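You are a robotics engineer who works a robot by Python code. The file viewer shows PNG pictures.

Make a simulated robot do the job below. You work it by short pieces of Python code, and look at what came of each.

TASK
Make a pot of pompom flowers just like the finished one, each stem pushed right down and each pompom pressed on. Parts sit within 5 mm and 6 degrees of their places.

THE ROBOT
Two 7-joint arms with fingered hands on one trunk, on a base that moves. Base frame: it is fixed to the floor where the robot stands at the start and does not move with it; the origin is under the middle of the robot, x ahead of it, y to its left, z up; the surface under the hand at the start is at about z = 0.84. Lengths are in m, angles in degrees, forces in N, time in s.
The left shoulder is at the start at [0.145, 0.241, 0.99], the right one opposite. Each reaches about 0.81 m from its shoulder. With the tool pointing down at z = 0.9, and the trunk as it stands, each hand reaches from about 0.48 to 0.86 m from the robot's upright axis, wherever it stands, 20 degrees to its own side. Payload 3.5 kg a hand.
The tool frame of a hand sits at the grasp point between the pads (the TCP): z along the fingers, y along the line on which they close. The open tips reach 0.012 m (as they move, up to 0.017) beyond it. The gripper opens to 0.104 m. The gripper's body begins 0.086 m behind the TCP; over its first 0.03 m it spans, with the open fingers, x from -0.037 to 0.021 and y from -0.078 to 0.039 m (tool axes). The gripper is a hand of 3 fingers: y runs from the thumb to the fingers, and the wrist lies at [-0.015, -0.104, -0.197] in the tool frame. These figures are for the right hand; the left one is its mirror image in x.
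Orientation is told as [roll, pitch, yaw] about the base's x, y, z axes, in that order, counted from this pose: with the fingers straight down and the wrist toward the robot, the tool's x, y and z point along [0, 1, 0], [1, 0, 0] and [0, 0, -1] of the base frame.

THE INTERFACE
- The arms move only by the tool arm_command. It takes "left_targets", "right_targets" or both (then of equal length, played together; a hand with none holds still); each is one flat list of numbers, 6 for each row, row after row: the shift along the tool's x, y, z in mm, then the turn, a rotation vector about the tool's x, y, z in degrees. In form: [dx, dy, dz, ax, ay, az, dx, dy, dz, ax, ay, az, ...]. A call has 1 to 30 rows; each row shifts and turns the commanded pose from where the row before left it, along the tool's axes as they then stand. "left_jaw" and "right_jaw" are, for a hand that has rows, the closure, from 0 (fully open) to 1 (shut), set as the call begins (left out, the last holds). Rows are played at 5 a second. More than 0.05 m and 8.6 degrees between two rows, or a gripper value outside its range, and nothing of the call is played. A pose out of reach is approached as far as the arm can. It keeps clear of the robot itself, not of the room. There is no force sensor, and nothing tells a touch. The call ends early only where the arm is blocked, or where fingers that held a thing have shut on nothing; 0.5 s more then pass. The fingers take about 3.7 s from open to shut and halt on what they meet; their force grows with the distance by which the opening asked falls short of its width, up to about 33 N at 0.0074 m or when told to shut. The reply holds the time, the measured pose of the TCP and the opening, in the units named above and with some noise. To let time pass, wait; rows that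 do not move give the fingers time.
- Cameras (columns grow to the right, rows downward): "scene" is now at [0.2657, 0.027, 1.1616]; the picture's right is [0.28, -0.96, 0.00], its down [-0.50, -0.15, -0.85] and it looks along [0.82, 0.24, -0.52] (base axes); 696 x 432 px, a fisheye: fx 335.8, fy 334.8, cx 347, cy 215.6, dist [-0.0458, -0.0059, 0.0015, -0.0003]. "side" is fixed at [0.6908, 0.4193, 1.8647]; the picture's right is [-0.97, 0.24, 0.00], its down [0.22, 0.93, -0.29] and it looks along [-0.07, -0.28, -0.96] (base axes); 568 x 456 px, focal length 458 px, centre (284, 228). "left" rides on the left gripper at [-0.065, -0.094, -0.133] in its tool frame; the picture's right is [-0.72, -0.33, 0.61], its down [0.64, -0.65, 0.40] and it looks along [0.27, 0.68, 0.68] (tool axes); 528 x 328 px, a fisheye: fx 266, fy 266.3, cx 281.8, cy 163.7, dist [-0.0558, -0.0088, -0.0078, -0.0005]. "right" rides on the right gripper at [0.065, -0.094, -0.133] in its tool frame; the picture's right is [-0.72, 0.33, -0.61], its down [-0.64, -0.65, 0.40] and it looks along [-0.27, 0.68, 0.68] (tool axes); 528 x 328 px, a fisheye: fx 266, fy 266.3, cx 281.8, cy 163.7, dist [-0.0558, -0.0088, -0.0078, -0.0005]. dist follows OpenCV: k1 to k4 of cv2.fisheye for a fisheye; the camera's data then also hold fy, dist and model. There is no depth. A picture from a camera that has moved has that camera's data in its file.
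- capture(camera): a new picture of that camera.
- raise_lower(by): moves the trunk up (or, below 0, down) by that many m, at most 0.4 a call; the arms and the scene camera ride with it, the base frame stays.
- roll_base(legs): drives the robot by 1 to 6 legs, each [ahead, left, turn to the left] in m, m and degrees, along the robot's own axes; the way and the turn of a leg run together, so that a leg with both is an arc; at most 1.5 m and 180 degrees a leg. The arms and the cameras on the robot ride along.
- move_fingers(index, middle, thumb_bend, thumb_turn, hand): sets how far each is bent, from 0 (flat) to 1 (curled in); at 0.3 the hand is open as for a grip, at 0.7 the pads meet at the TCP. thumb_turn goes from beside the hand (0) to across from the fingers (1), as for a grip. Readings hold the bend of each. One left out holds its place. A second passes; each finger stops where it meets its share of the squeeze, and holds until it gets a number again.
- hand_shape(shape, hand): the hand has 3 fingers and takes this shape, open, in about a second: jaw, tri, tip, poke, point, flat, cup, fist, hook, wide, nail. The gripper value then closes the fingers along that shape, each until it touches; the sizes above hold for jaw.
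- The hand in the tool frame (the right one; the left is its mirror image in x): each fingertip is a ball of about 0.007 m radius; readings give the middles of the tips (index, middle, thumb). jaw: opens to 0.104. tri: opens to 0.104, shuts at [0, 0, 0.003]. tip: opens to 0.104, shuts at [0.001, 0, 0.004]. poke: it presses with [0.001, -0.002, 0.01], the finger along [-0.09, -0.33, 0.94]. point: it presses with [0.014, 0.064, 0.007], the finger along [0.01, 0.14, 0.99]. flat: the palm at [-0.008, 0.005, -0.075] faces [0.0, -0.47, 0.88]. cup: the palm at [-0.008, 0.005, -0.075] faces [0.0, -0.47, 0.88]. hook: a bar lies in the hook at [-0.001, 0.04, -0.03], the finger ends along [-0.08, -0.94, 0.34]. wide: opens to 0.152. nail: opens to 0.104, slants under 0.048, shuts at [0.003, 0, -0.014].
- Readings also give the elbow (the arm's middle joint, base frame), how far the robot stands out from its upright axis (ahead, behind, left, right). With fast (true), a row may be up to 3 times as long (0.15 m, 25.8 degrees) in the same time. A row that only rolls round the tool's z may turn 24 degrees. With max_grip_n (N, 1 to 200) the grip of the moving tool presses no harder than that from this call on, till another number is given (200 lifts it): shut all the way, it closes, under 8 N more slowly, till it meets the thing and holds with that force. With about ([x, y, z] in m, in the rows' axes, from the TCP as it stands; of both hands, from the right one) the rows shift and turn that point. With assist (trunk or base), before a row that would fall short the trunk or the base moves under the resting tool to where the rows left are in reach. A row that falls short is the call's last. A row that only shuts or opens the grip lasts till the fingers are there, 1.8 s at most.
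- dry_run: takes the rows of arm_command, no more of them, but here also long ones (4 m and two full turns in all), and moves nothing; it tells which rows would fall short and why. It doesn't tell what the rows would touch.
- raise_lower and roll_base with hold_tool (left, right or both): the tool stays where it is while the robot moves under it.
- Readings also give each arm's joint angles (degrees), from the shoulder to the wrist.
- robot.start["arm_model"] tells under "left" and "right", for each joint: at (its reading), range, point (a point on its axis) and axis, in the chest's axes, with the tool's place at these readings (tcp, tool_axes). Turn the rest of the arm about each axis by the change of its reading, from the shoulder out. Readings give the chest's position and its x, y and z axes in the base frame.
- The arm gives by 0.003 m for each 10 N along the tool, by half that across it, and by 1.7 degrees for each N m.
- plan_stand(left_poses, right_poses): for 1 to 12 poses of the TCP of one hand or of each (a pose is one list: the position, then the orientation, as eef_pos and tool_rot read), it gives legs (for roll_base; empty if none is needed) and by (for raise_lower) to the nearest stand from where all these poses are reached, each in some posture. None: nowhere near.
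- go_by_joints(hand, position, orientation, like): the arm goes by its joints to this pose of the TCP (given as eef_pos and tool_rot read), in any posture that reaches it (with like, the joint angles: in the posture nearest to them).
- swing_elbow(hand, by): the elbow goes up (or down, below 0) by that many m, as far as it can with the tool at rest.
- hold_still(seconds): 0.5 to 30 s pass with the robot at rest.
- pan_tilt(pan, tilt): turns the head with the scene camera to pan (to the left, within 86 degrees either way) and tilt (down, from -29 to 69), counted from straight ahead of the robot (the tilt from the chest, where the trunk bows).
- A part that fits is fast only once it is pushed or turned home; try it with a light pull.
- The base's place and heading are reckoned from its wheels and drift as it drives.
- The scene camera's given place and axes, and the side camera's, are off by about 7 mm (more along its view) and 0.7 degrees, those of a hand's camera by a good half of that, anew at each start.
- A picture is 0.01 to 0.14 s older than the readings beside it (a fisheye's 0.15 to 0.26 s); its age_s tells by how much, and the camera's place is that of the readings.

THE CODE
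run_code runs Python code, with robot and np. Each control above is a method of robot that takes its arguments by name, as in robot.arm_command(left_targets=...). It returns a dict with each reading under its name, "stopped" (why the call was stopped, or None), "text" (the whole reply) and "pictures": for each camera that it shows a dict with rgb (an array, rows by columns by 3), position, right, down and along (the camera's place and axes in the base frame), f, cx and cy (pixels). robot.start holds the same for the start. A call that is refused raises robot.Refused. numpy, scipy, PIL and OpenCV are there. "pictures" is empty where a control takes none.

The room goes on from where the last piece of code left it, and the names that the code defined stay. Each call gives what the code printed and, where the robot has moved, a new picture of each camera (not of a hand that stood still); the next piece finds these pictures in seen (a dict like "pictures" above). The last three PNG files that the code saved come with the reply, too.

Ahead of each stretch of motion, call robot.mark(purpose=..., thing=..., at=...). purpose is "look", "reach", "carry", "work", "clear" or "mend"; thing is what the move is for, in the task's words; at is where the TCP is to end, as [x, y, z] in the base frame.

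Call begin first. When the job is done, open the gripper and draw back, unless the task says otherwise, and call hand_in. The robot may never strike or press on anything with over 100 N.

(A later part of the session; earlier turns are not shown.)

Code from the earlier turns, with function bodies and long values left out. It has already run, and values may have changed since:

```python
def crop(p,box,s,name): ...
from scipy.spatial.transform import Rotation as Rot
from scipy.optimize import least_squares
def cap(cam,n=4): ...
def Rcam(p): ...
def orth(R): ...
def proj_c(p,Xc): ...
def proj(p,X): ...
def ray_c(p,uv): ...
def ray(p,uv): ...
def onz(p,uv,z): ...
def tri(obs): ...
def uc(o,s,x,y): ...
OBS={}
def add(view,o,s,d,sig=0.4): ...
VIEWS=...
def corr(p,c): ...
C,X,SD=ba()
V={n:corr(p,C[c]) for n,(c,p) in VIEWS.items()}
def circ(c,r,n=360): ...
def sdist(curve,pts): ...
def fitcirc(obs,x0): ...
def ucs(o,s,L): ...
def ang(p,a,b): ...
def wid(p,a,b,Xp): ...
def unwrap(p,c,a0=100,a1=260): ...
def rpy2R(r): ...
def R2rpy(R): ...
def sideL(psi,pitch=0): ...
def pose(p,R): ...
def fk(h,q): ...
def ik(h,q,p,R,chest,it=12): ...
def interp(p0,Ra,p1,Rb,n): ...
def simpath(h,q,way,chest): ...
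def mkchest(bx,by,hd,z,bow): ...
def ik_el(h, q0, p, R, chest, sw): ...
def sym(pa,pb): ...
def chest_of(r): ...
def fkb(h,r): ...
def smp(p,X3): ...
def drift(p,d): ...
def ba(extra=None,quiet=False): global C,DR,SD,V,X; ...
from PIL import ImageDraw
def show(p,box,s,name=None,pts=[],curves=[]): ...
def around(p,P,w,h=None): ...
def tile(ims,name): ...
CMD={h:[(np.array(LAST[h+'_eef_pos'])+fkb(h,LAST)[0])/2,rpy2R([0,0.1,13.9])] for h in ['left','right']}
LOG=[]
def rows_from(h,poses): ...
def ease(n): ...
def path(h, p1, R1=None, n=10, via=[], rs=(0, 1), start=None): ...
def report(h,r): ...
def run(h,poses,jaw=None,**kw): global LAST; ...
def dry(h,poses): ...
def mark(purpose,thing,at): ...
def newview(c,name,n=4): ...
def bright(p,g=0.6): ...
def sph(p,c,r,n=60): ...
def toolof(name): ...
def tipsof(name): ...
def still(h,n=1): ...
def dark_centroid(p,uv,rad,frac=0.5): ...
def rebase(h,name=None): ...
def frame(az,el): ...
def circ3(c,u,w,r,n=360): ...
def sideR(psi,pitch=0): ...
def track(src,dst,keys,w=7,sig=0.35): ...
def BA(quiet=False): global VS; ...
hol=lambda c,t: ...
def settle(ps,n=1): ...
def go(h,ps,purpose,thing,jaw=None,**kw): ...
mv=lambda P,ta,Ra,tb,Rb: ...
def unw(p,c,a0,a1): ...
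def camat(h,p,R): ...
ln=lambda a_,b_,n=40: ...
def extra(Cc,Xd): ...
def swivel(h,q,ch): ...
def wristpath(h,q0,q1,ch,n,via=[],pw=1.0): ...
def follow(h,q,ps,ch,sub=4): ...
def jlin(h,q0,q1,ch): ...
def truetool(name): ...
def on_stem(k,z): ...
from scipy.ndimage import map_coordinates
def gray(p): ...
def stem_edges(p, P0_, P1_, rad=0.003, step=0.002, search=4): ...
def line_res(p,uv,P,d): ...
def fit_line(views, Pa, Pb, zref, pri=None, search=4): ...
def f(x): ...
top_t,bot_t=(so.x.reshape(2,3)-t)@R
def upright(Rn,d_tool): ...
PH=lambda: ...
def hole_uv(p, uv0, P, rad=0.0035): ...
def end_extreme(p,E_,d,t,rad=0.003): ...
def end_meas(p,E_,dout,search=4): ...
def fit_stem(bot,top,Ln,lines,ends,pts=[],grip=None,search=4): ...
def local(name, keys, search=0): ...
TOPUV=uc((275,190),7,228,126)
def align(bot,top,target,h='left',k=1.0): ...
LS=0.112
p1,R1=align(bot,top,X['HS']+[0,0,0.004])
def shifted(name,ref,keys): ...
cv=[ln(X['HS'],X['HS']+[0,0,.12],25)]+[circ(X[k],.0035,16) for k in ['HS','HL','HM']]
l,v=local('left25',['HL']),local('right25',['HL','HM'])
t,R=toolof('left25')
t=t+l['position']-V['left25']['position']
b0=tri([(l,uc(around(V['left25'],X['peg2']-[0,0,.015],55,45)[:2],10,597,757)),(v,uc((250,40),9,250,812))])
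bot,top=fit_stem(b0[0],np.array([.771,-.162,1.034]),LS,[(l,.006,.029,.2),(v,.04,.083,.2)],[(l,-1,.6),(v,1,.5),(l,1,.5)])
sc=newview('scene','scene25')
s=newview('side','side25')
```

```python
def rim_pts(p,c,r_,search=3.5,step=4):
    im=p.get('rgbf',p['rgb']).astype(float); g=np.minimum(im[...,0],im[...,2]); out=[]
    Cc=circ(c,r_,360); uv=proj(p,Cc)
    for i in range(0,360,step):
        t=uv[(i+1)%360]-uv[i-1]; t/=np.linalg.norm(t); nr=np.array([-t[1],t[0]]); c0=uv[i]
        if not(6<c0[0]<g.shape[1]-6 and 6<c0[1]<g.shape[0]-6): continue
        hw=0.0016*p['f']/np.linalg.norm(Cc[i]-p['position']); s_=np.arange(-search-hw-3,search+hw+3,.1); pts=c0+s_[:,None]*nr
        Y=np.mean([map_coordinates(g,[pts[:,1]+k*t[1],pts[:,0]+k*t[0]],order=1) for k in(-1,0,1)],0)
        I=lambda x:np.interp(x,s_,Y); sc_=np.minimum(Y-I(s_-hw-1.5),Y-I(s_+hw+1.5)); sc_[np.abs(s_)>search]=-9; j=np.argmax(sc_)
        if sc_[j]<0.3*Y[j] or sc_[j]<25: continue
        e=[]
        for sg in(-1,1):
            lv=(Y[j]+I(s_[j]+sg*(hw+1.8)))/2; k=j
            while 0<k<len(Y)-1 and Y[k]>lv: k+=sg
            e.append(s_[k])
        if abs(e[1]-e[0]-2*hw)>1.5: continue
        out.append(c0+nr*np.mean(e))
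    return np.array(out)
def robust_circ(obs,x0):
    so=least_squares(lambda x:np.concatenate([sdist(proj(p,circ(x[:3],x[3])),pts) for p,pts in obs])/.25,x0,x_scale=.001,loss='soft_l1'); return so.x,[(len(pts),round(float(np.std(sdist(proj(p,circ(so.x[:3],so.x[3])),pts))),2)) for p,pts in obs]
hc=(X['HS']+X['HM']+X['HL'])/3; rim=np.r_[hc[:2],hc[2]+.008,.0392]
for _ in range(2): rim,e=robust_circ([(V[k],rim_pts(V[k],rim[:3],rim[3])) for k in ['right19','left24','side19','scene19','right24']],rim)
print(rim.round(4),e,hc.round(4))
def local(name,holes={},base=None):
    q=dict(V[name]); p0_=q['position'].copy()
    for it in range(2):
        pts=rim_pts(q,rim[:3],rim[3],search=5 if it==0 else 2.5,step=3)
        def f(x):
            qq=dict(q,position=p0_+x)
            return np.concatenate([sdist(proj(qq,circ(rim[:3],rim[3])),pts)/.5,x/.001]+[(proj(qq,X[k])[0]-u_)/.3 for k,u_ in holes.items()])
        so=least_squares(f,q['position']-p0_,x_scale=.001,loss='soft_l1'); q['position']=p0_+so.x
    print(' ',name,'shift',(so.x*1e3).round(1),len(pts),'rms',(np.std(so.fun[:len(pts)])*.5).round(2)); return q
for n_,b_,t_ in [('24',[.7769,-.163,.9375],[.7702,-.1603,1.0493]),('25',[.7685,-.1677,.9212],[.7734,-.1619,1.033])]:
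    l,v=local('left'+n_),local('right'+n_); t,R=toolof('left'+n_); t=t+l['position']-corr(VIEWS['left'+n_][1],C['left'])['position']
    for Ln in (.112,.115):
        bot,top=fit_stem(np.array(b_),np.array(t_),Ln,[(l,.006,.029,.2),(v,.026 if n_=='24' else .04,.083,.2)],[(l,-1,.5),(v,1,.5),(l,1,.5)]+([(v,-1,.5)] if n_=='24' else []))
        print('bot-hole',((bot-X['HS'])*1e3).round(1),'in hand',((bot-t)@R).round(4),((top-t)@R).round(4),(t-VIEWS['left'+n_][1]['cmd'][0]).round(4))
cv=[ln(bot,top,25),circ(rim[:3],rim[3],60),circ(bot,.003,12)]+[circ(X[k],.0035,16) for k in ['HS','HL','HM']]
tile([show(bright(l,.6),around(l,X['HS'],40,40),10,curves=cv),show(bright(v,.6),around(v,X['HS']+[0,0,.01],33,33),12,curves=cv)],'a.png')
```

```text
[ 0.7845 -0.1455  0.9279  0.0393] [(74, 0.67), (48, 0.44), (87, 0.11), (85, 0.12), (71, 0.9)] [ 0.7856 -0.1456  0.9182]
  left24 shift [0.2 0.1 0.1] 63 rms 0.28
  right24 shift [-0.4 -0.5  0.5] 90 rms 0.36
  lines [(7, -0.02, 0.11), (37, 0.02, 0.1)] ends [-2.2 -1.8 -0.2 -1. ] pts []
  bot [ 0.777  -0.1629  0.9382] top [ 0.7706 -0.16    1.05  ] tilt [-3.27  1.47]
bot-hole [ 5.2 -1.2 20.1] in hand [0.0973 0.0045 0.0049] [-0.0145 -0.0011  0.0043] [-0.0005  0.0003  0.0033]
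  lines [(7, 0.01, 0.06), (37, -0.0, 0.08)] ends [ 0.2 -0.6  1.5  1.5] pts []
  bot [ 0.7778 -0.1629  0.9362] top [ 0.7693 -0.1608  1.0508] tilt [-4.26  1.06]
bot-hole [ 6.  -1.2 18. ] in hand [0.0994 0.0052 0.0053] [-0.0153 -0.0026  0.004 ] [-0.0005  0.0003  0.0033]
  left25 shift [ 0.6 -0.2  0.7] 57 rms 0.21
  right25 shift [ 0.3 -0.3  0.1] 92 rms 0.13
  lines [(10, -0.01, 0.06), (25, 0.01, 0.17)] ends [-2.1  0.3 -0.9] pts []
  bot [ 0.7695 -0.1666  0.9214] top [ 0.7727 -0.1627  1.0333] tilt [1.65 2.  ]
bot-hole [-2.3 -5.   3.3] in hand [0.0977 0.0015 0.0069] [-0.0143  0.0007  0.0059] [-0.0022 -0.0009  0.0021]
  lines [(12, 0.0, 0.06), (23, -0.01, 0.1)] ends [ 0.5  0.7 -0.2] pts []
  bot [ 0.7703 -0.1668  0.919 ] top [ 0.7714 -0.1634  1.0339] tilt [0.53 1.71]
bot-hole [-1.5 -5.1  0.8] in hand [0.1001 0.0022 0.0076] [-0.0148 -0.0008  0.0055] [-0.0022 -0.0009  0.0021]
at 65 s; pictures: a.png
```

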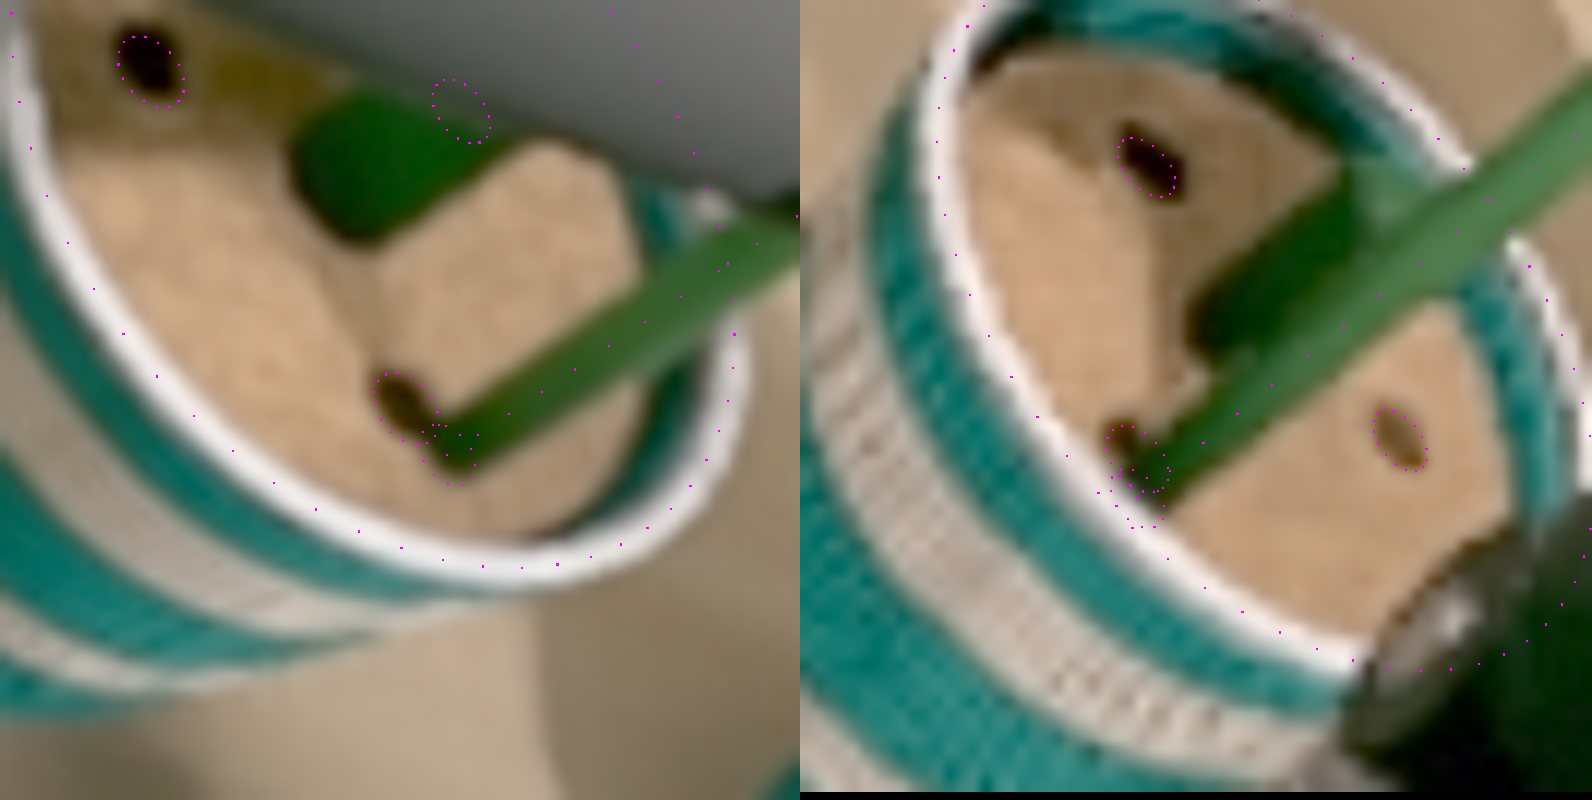

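```python
LS=0.114
def look(n_,bot,top,Ln,hole,lr=(.006,.029),vr=(.04,.083),ends=None,fig=True,lines_extra=[]):
    global l,v,t,R
    newview('left','left'+n_); newview('right','right'+n_)
    l,v=local('left'+n_),local('right'+n_); t,R=toolof('left'+n_); t=t+l['position']-V['left'+n_]['position']
    cam={'l':l,'v':v}
    bot,top=fit_stem(np.array(bot),np.array(top),Ln,[(l,*lr,.2),(v,*vr,.2)]+[(cam[c],a_,b_,.2) for c,a_,b_ in lines_extra],[(cam[c],w_,.5) for c,w_ in (ends or [('l',-1),('v',1),('l',1)])],search=6)
    print('bot-hole',((bot-X[hole])*1e3).round(1),'in hand',((bot-t)@R).round(4),((top-t)@R).round(4),'hand-cmd',((t-CMD['left'][0])*1e3).round(1))
    if fig:
        cv=[ln(bot,top,25),circ(rim[:3],rim[3],60),circ(bot,.003,12)]+[circ(X[k],.0035,16) for k in ['HS','HL','HM']]
        tile([show(bright(l,.6),around(l,X[hole],40,40),10,curves=cv),show(bright(v,.6),around(v,X[hole]+[0,0,.01],33,33),12,curves=cv)],'a.png')
    return bot,top
bot,top=fit_stem(bot,top,LS,[(l,.006,.029,.2),(v,.04,.083,.2)],[(l,-1,.5),(v,1,.5),(l,1,.5)])
p1,R1=align(bot,top,np.r_[X['HS'][:2]+[0,-0.001],bot[2]+0.0025])
r=go('left',settle(path('left',p1,R1,3)),'carry','short stem')
b0=X['HS']+[0,0,.004]; bot,top=look('26',b0,b0+[0,0,LS],LS,'HS')
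```

```text
lines [(11, -0.01, 0.05), (24, 0.0, 0.12)] ends [-0.6  1.4 -1.7] pts []
  bot [ 0.7697 -0.1666  0.9202] top [ 0.7721 -0.1633  1.0341] tilt [1.18 1.67]
t 66.0 left stopped=None cmd [ 0.7701 -0.1571  1.0197] | eef-cmd [-1.9 -0.4 -0.8] fk-cmd [-0.8  0.5 -0.7]
   rot err [-0.06 -0.16 -0.01] open 0.0013 q [36.5, 10.1, -69.3, 105.8, 136.9, 51.0, -20.5] elbow [0.4196, 0.1594, 0.9581] chest [0.309, -0.1405, 1.2173]
   tips [[-0.0069, 0.0074, 0.0038], [0.0114, 0.0083, 0.0041], [0.0008, -0.0098, 0.0034]]
left26 cam-cmd [-1.2  0.3 -0.9]
right26 cam-cmd [-0.7  0.6  1.3]
  left26 shift [-0.9 -1.1  0.6] 63 rms 0.19
  right26 shift [ 0.2 -0.4  0.1] 93 rms 0.21
  lines [(11, 0.0, 0.09), (28, 0.04, 0.41)] ends [8.6 0.9 0.1] pts []
  bot [ 0.7761 -0.1622  0.9212] top [ 0.7714 -0.164   1.0351] tilt [-2.38 -0.91]
bot-hole [ 4.3 -0.5  3. ] in hand [0.0983 0.0054 0.0094] [-0.0154 -0.0017  0.0065] hand-cmd [-1.9 -1.  -0. ]
at 66 s; pictures: scene, side, a.png
```

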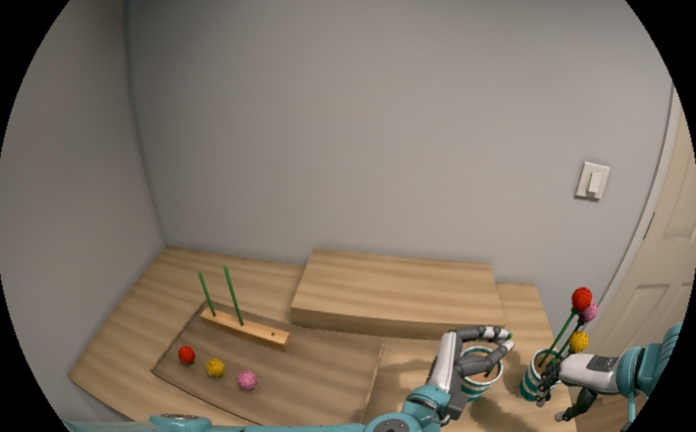

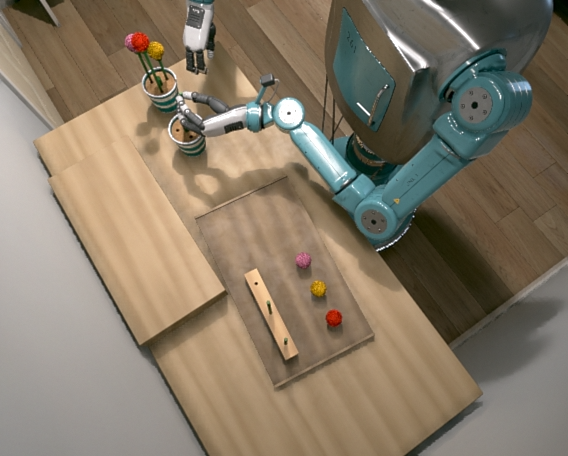

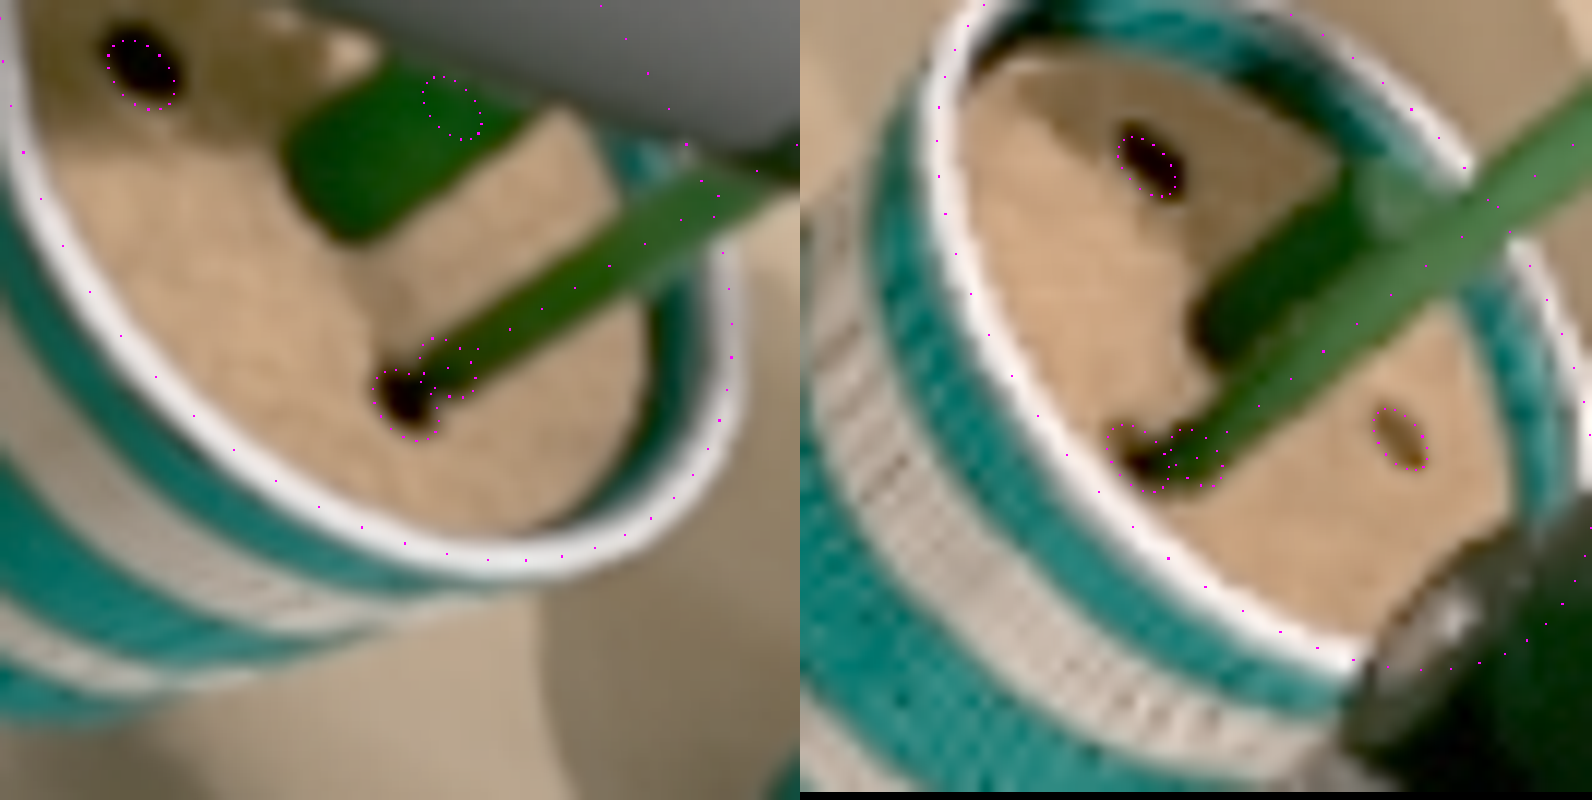

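```python
for k in ('left23','left24','left25','left26'):
    t_,R_=toolof(k); q=corr(VIEWS[k][1],C['left'])
    e=stem_edges(q,t_+R_@[0.072,0.003,0.006],t_+R_@[0.094,0.003,0.006],search=6,step=.001)
    lr_=line_res(q,e[:,:2],t_+R_@[0.0,0.0,0.005],R_[:,0]); print(k,len(e),np.median(lr_).round(2))
ims=[]
for k in ('left23','left24','left26'):
    im=show(bright(V[k],.7),(275,190,325,250),10); d=ImageDraw.Draw(im)
    for g_ in range(0,600,50): d.line([g_,0,g_,600],fill=(255,255,0)); d.line([0,g_,500,g_],fill=(255,255,0))
    ims.append(im)
tile(ims,'a.png')
tile([show(bright(V[k],.7),around(V[k],P_,20),16) for k,P_ in (('right24',[.771,-.161,1.036]),('right26',[.771,-.162,1.022]))],'b.png')
```

```text
left23 21 4.04
left24 8 3.6
left25 17 0.21
left26 21 1.8
at 66 s; pictures: a.png, b.png
```

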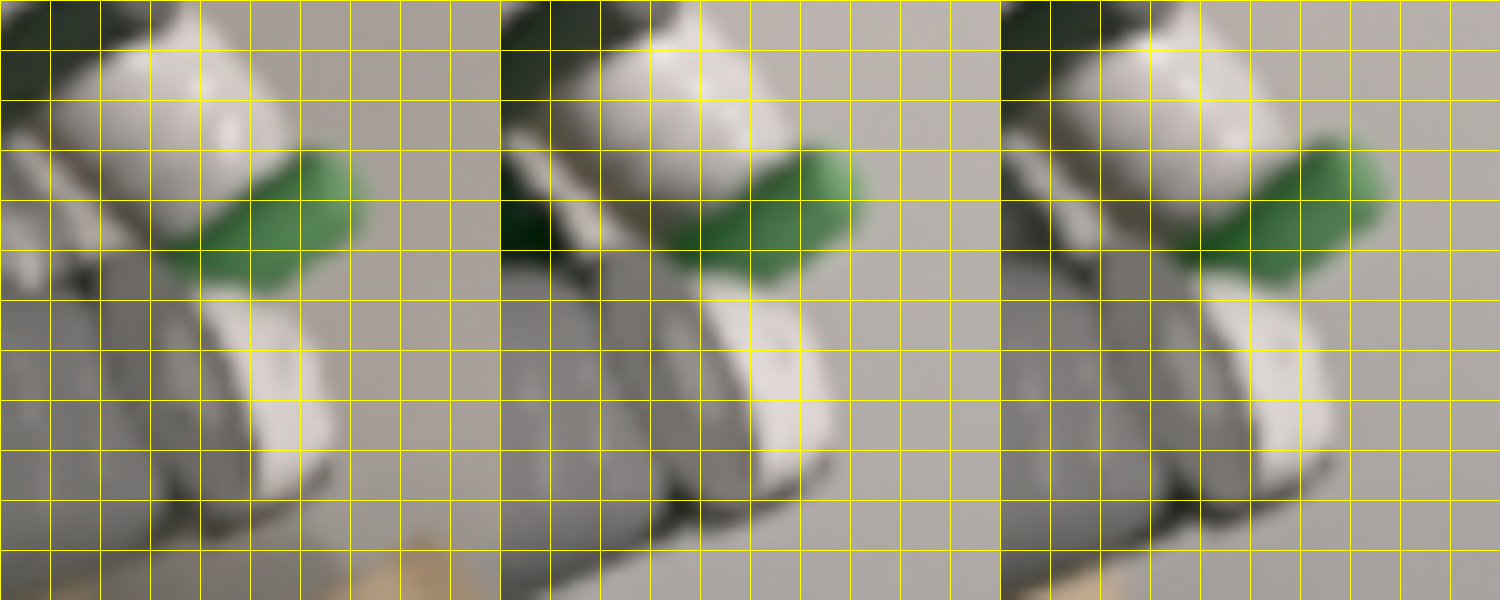

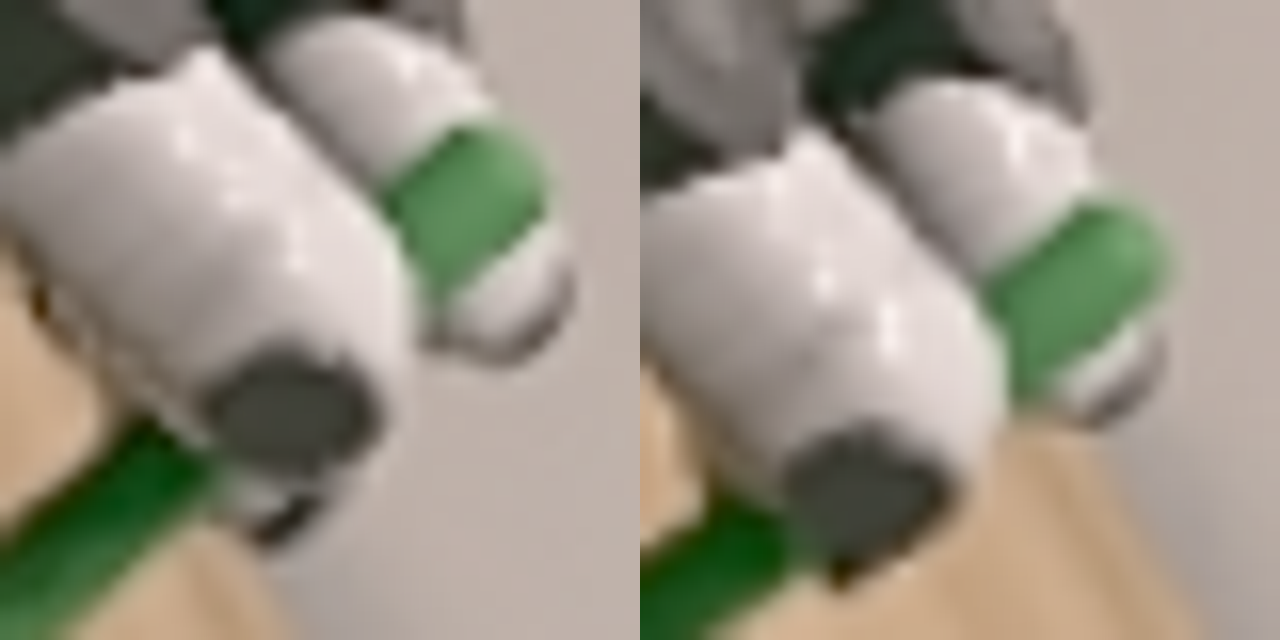

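```python
for k in ['HS','HM','HL']: X[k]=X[k]+np.array([-0.0001,0.0006,0])
p1,R1=align(bot,top,np.r_[X['HS'][:2],bot[2]+0.0007],k=0.8)
r=go('left',settle(path('left',p1,R1,3)),'carry','short stem')
b0=X['HS']+[0,0,.003]; bot,top=look('27',b0,b0+[0,0,LS],LS,'HS',ends=[('v',1),('l',1)])
```

```text
t 66.9 left stopped=None cmd [ 0.769  -0.1547  1.0205] | eef-cmd [ 0.6 -0.3 -0.7] fk-cmd [ 0.1  0.4 -0.9]
   rot err [-0.04 -0.31 -0.03] open 0.0013 q [36.8, 10.4, -68.9, 107.0, 140.1, 52.1, -21.7] elbow [0.419, 0.16, 0.9562] chest [0.309, -0.1405, 1.2173]
   tips [[-0.0069, 0.0074, 0.0038], [0.0114, 0.0083, 0.0041], [0.0008, -0.0098, 0.0034]]
left27 cam-cmd [-0.7 -0.6 -1.6]
right27 cam-cmd [-0.7  0.6  1.3]
  left27 shift [ 1.  -1.   0.5] 67 rms 0.15
  right27 shift [ 0.4 -0.4  0. ] 94 rms 0.17
  lines [(13, -0.0, 0.06), (27, -0.0, 0.06)] ends [ 1.9 -0.8] pts []
  bot [ 0.775  -0.161   0.9207] top [ 0.7735 -0.1613  1.0347] tilt [-0.75 -0.11]
bot-hole [3.3 0.  2.6] in hand [0.0988 0.0061 0.0095] [-0.0149 -0.001   0.0061] hand-cmd [ 0.6 -1.5 -0.6]
at 67 s; pictures: scene, side, a.png
```

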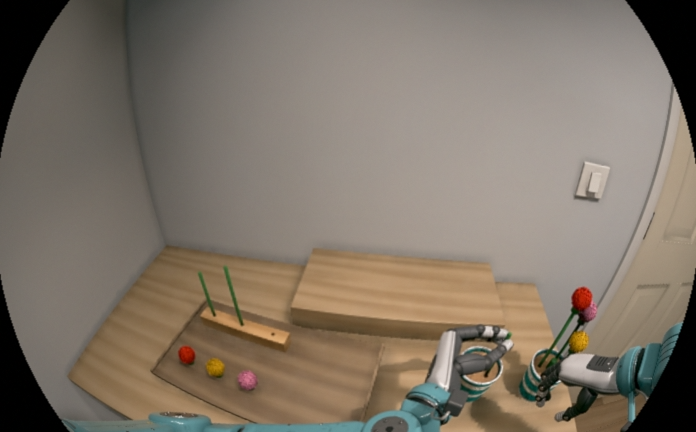

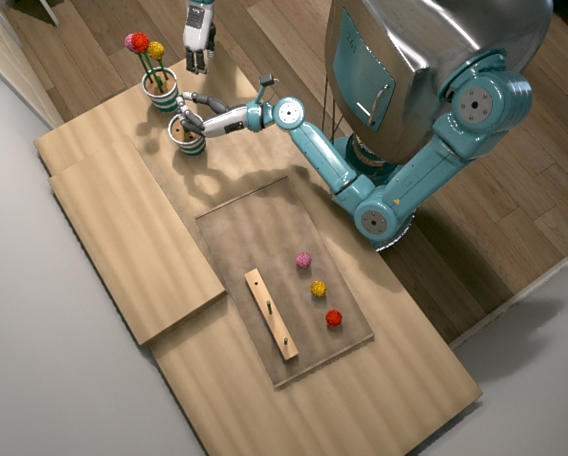

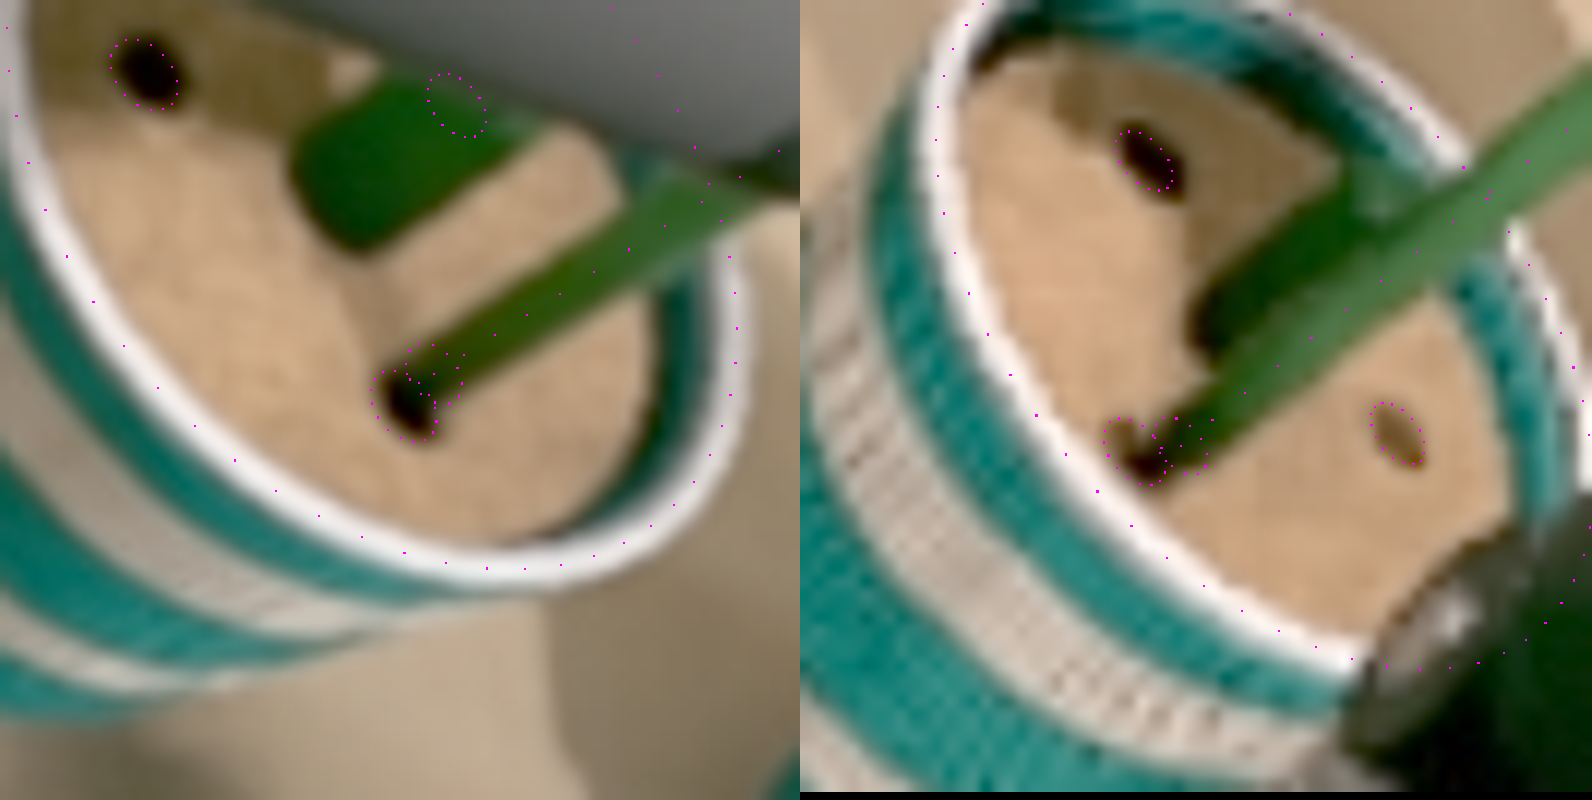

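```python
r=go('left',settle(path('left',CMD['left'][0]+[-0.0030,0.0001,0.0008],None,2)),'carry','short stem')
b0=X['HS']+[0,0,.003]; bot,top=look('28',b0,b0+[0,0,LS],LS,'HS',ends=[('v',1),('l',1)])
```

```text
t 67.7 left stopped=None cmd [ 0.766  -0.1546  1.0213] | eef-cmd [ 0.4 -0.8 -0.8] fk-cmd [ 0.3  0.  -1.2]
   rot err [-0.02 -0.17 -0.03] open 0.0013 q [36.5, 10.5, -69.0, 107.6, 140.0, 52.5, -21.9] elbow [0.419, 0.1632, 0.9623] chest [0.309, -0.1405, 1.2173]
   tips [[-0.0069, 0.0074, 0.0038], [0.0114, 0.0083, 0.0041], [0.0008, -0.0098, 0.0034]]
left28 cam-cmd [-0.6 -0.7 -1.7]
right28 cam-cmd [-0.7  0.6  1.3]
  left28 shift [ 0.8 -0.2  1.4] 66 rms 0.21
  right28 shift [ 0.2 -0.5  0.1] 92 rms 0.2
  lines [(14, 0.0, 0.05), (27, 0.0, 0.07)] ends [-1.5  0.8] pts []
  bot [ 0.772  -0.1606  0.9213] top [ 0.7709 -0.1601  1.0353] tilt [-0.52  0.24]
bot-hole [0.2 0.5 3.2] in hand [0.0999 0.0061 0.0096] [-0.0139 -0.0002  0.006 ] hand-cmd [ 0.5 -1.   0.3]
at 68 s; pictures: scene, side, a.png
```

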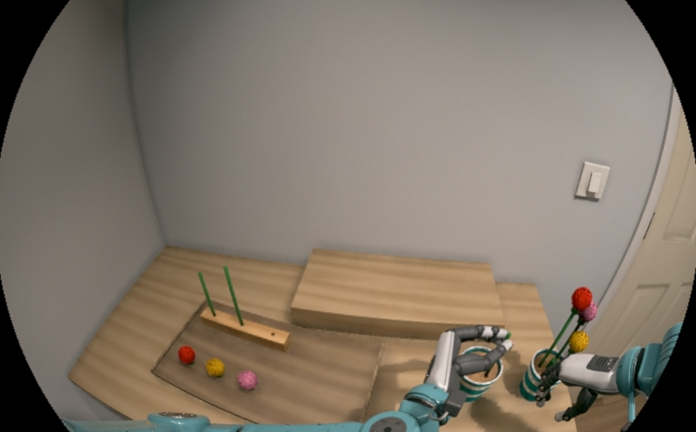

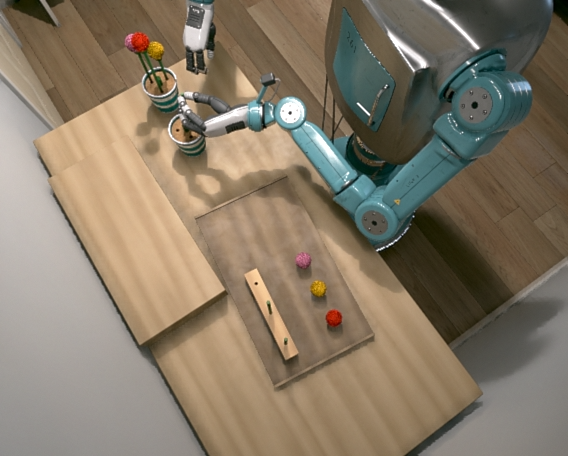

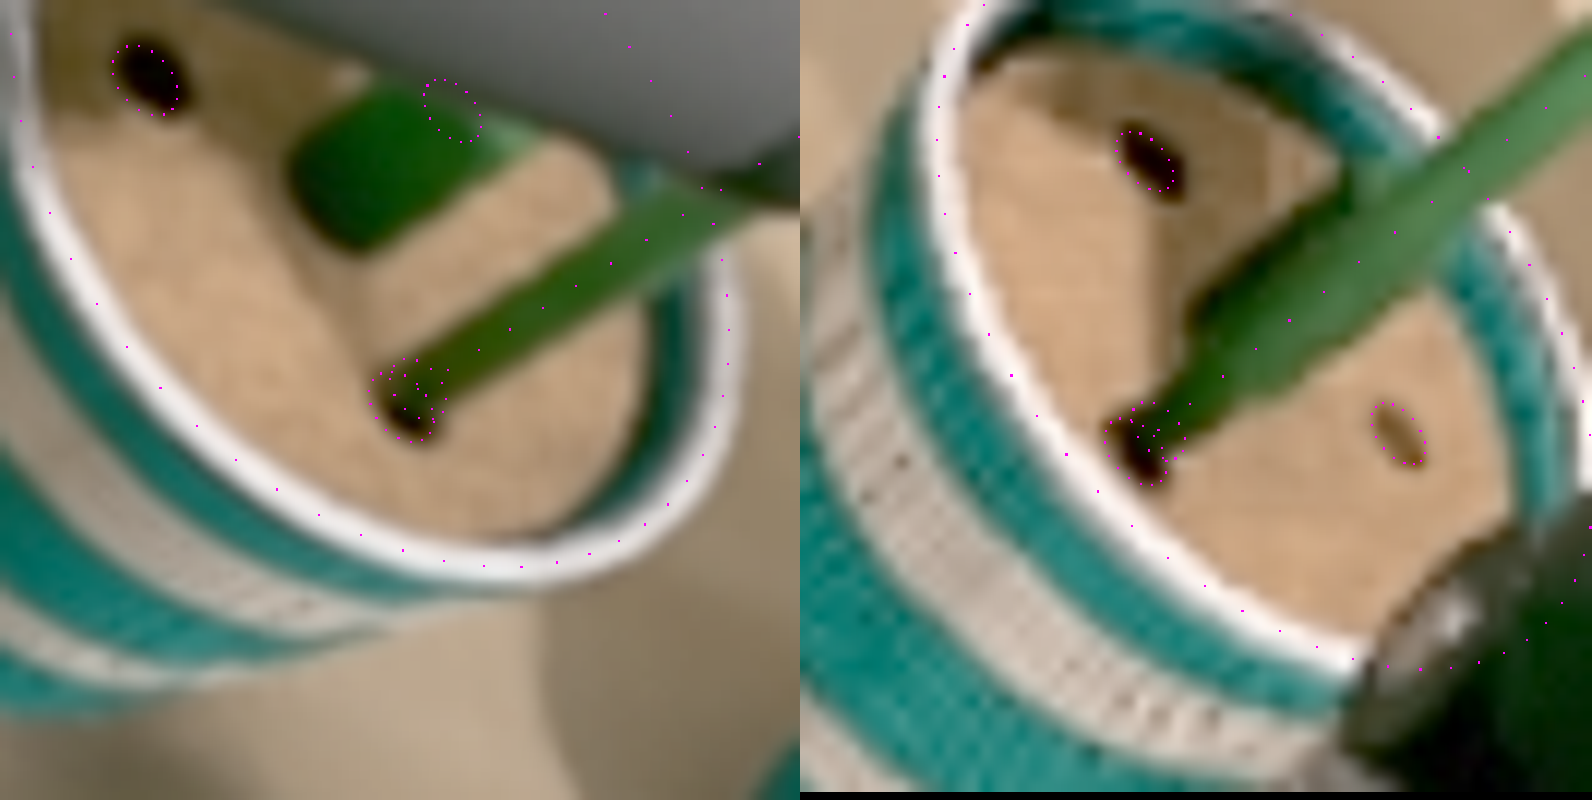

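```python
def gripcmp(names,name='b.png',box=(270,175,340,250)):
    ims=[]
    for k in names:
        im=show(bright(V[k],.7),box,7); d=ImageDraw.Draw(im)
        for g_ in range(0,1400,70): d.line([g_,0,g_,1400],fill=(255,255,0)); d.line([0,g_,1400,g_],fill=(255,255,0))
        ims.append(im)
    tile(ims,name)
p0=CMD['left'][0]
r=go('left',settle(path('left',p0+[-0.0002,-0.0005,-0.0055],None,4,via=[p0+[-0.0002,-0.0005,-0.0005]])),'work','short stem')
b0=X['HS']+[0,0,-.002]; bot,top=look('29',b0,b0+[0,0,LS],LS,'HS',ends=[('v',1),('l',1)],lr=(.009,.029),vr=(.047,.083)); gripcmp(['left28','left29'])
```

```text
t 68.8 left stopped=None cmd [ 0.7658 -0.1551  1.0158] | eef-cmd [0.3 1.  0.4] fk-cmd [-0.2  1.1  0.3]
   rot err [-0.01 -0.02 -0.14] open 0.0013 q [36.1, 10.7, -69.1, 107.2, 139.2, 51.9, -21.2] elbow [0.4147, 0.1624, 0.9575] chest [0.309, -0.1404, 1.2173]
   tips [[-0.0069, 0.0074, 0.0038], [0.0114, 0.0083, 0.0041], [0.0008, -0.0098, 0.0034]]
left29 cam-cmd [-0.2  0.2 -0.4]
right29 cam-cmd [-0.7  0.7  1.3]
  left29 shift [ 0.2 -0.5  0.1] 65 rms 0.13
  right29 shift [ 0.3 -0.6  0. ] 90 rms 0.14
  lines [(13, -0.0, 0.03), (23, -0.0, 0.08)] ends [ 0.2 -0.2] pts []
  bot [ 0.7715 -0.1607  0.9171] top [ 0.7699 -0.16    1.0311] tilt [-0.82  0.35]
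bot-hole [-0.2  0.4 -1. ] in hand [0.0986 0.0059 0.0097] [-0.0152 -0.0008  0.0056] hand-cmd [ 0.3 -0.4  0.3]
at 69 s; pictures: scene, left, side, a.png, b.png
```

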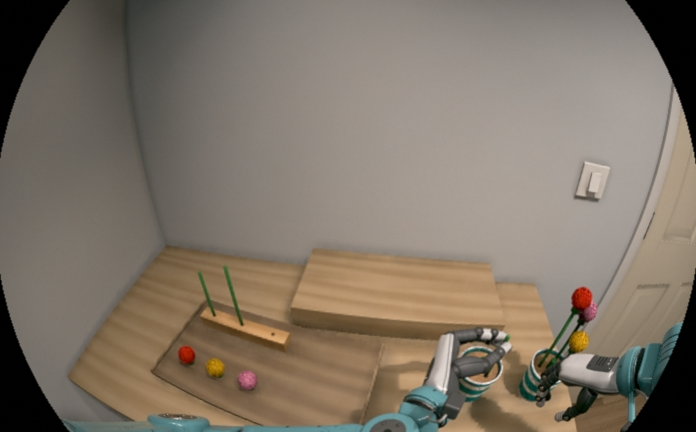

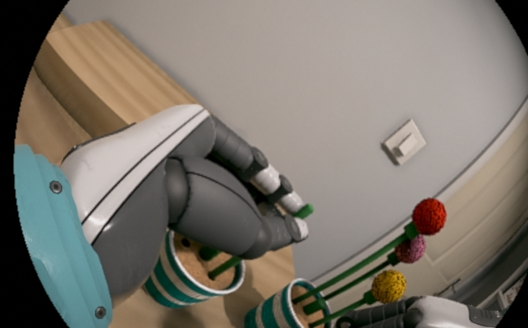

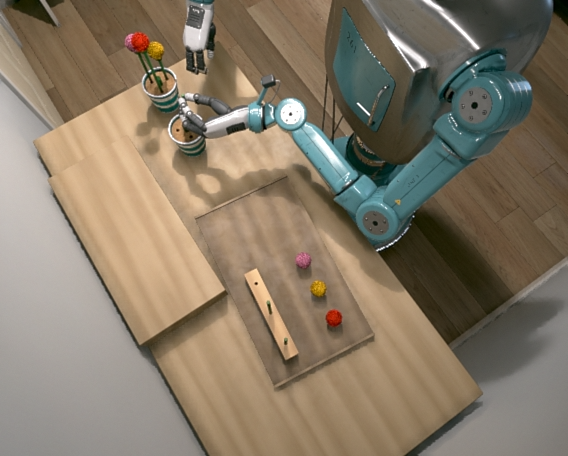

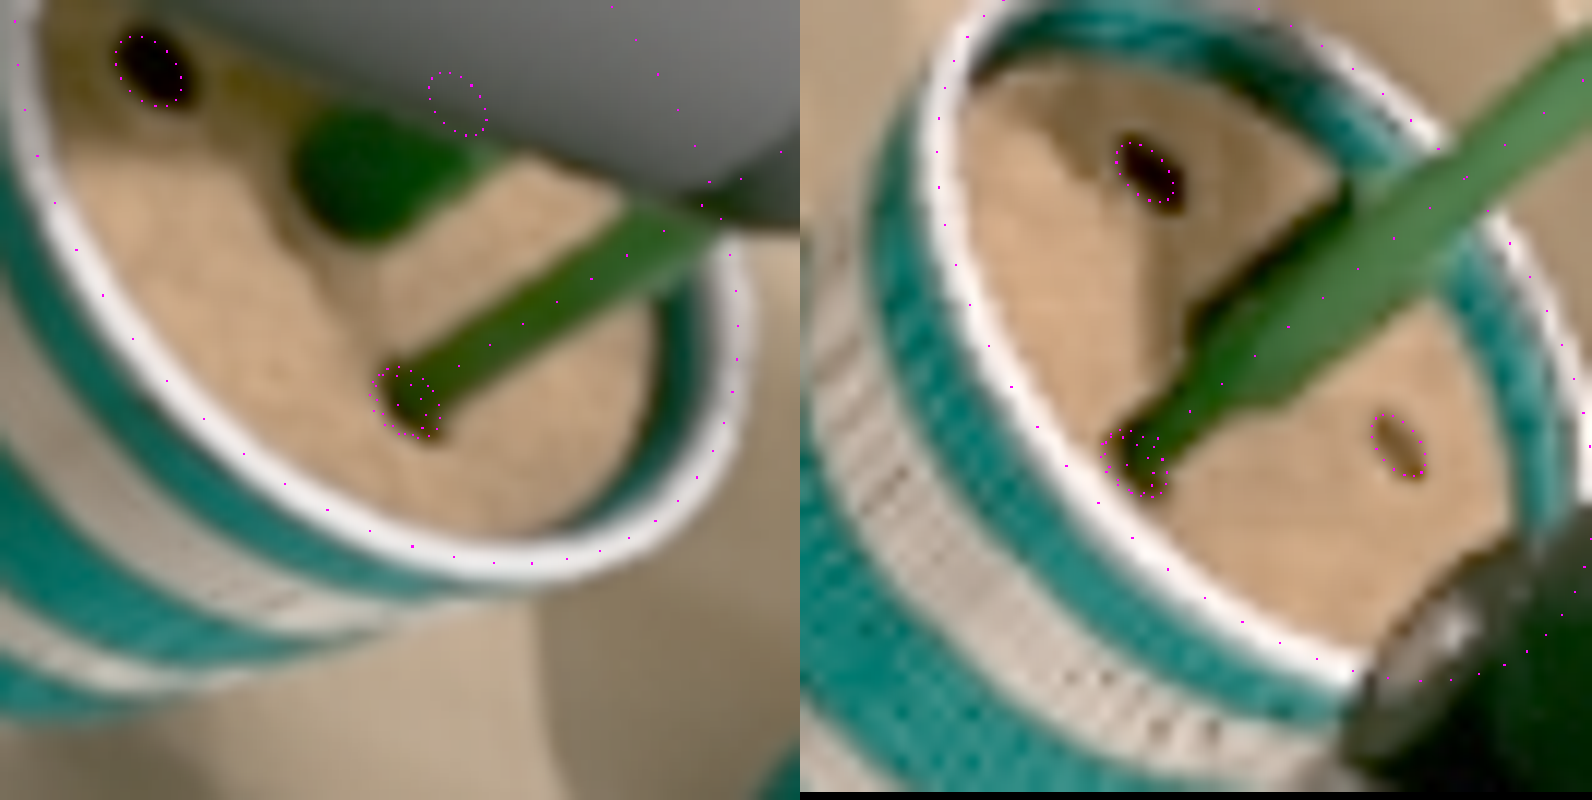

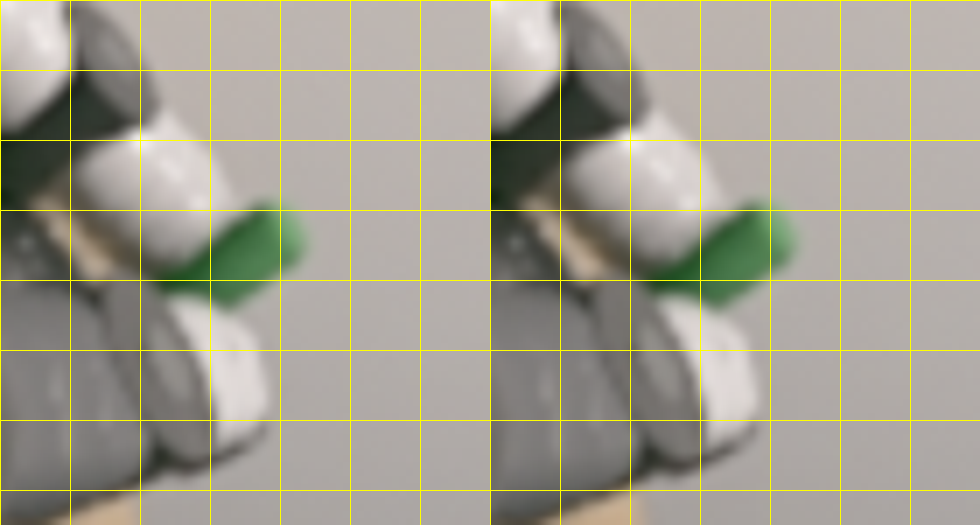

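```python
p0=CMD['left'][0]
r=go('left',settle(path('left',p0+[0.0008,-0.0004,-0.014],None,6)),'work','short stem')
b0=X['HS']+[0,0,-.014]; bot,top=look('30',b0,b0+[0,0,LS],LS,'HS',ends=[('v',1),('l',1)],lr=(.02,.029),vr=(.058,.085)); gripcmp(['left29','left30'])
```

```text
t 70.5 left stopped=None cmd [ 0.7666 -0.1555  1.0018] | eef-cmd [ 1.   0.8 -0.7] fk-cmd [-0.5  1.1 -1.2]
   rot err [-0.01 -0.02 -0.14] open 0.0036 q [35.6, 10.9, -70.1, 104.9, 136.6, 50.6, -18.1] elbow [0.4117, 0.1645, 0.956] chest [0.309, -0.1405, 1.2171]
   tips [[-0.0066, 0.0061, 0.004], [0.0106, 0.0083, 0.003], [0.0013, -0.0095, 0.0014]]
left30 cam-cmd [-1.5 -0.2 -1.4]
right30 cam-cmd [-0.7  0.6  1.3]
  left30 shift [ 1.2 -0.3 -0. ] 51 rms 0.12
  right30 shift [ 0.  -0.4  0.2] 80 rms 0.12
  lines [(5, -0.0, 0.04), (15, 0.0, 0.13)] ends [ 0.6 -0.3] pts []
  bot [ 0.7719 -0.1609  0.9029] top [ 0.7682 -0.1612  1.0168] tilt [-1.87 -0.16]
bot-hole [  0.2   0.2 -15.3] in hand [0.0978 0.0061 0.0093] [-0.0158 -0.0028  0.0047] hand-cmd [-0.1 -0.6 -0.8]
at 71 s; pictures: scene, left, side, a.png, b.png
```

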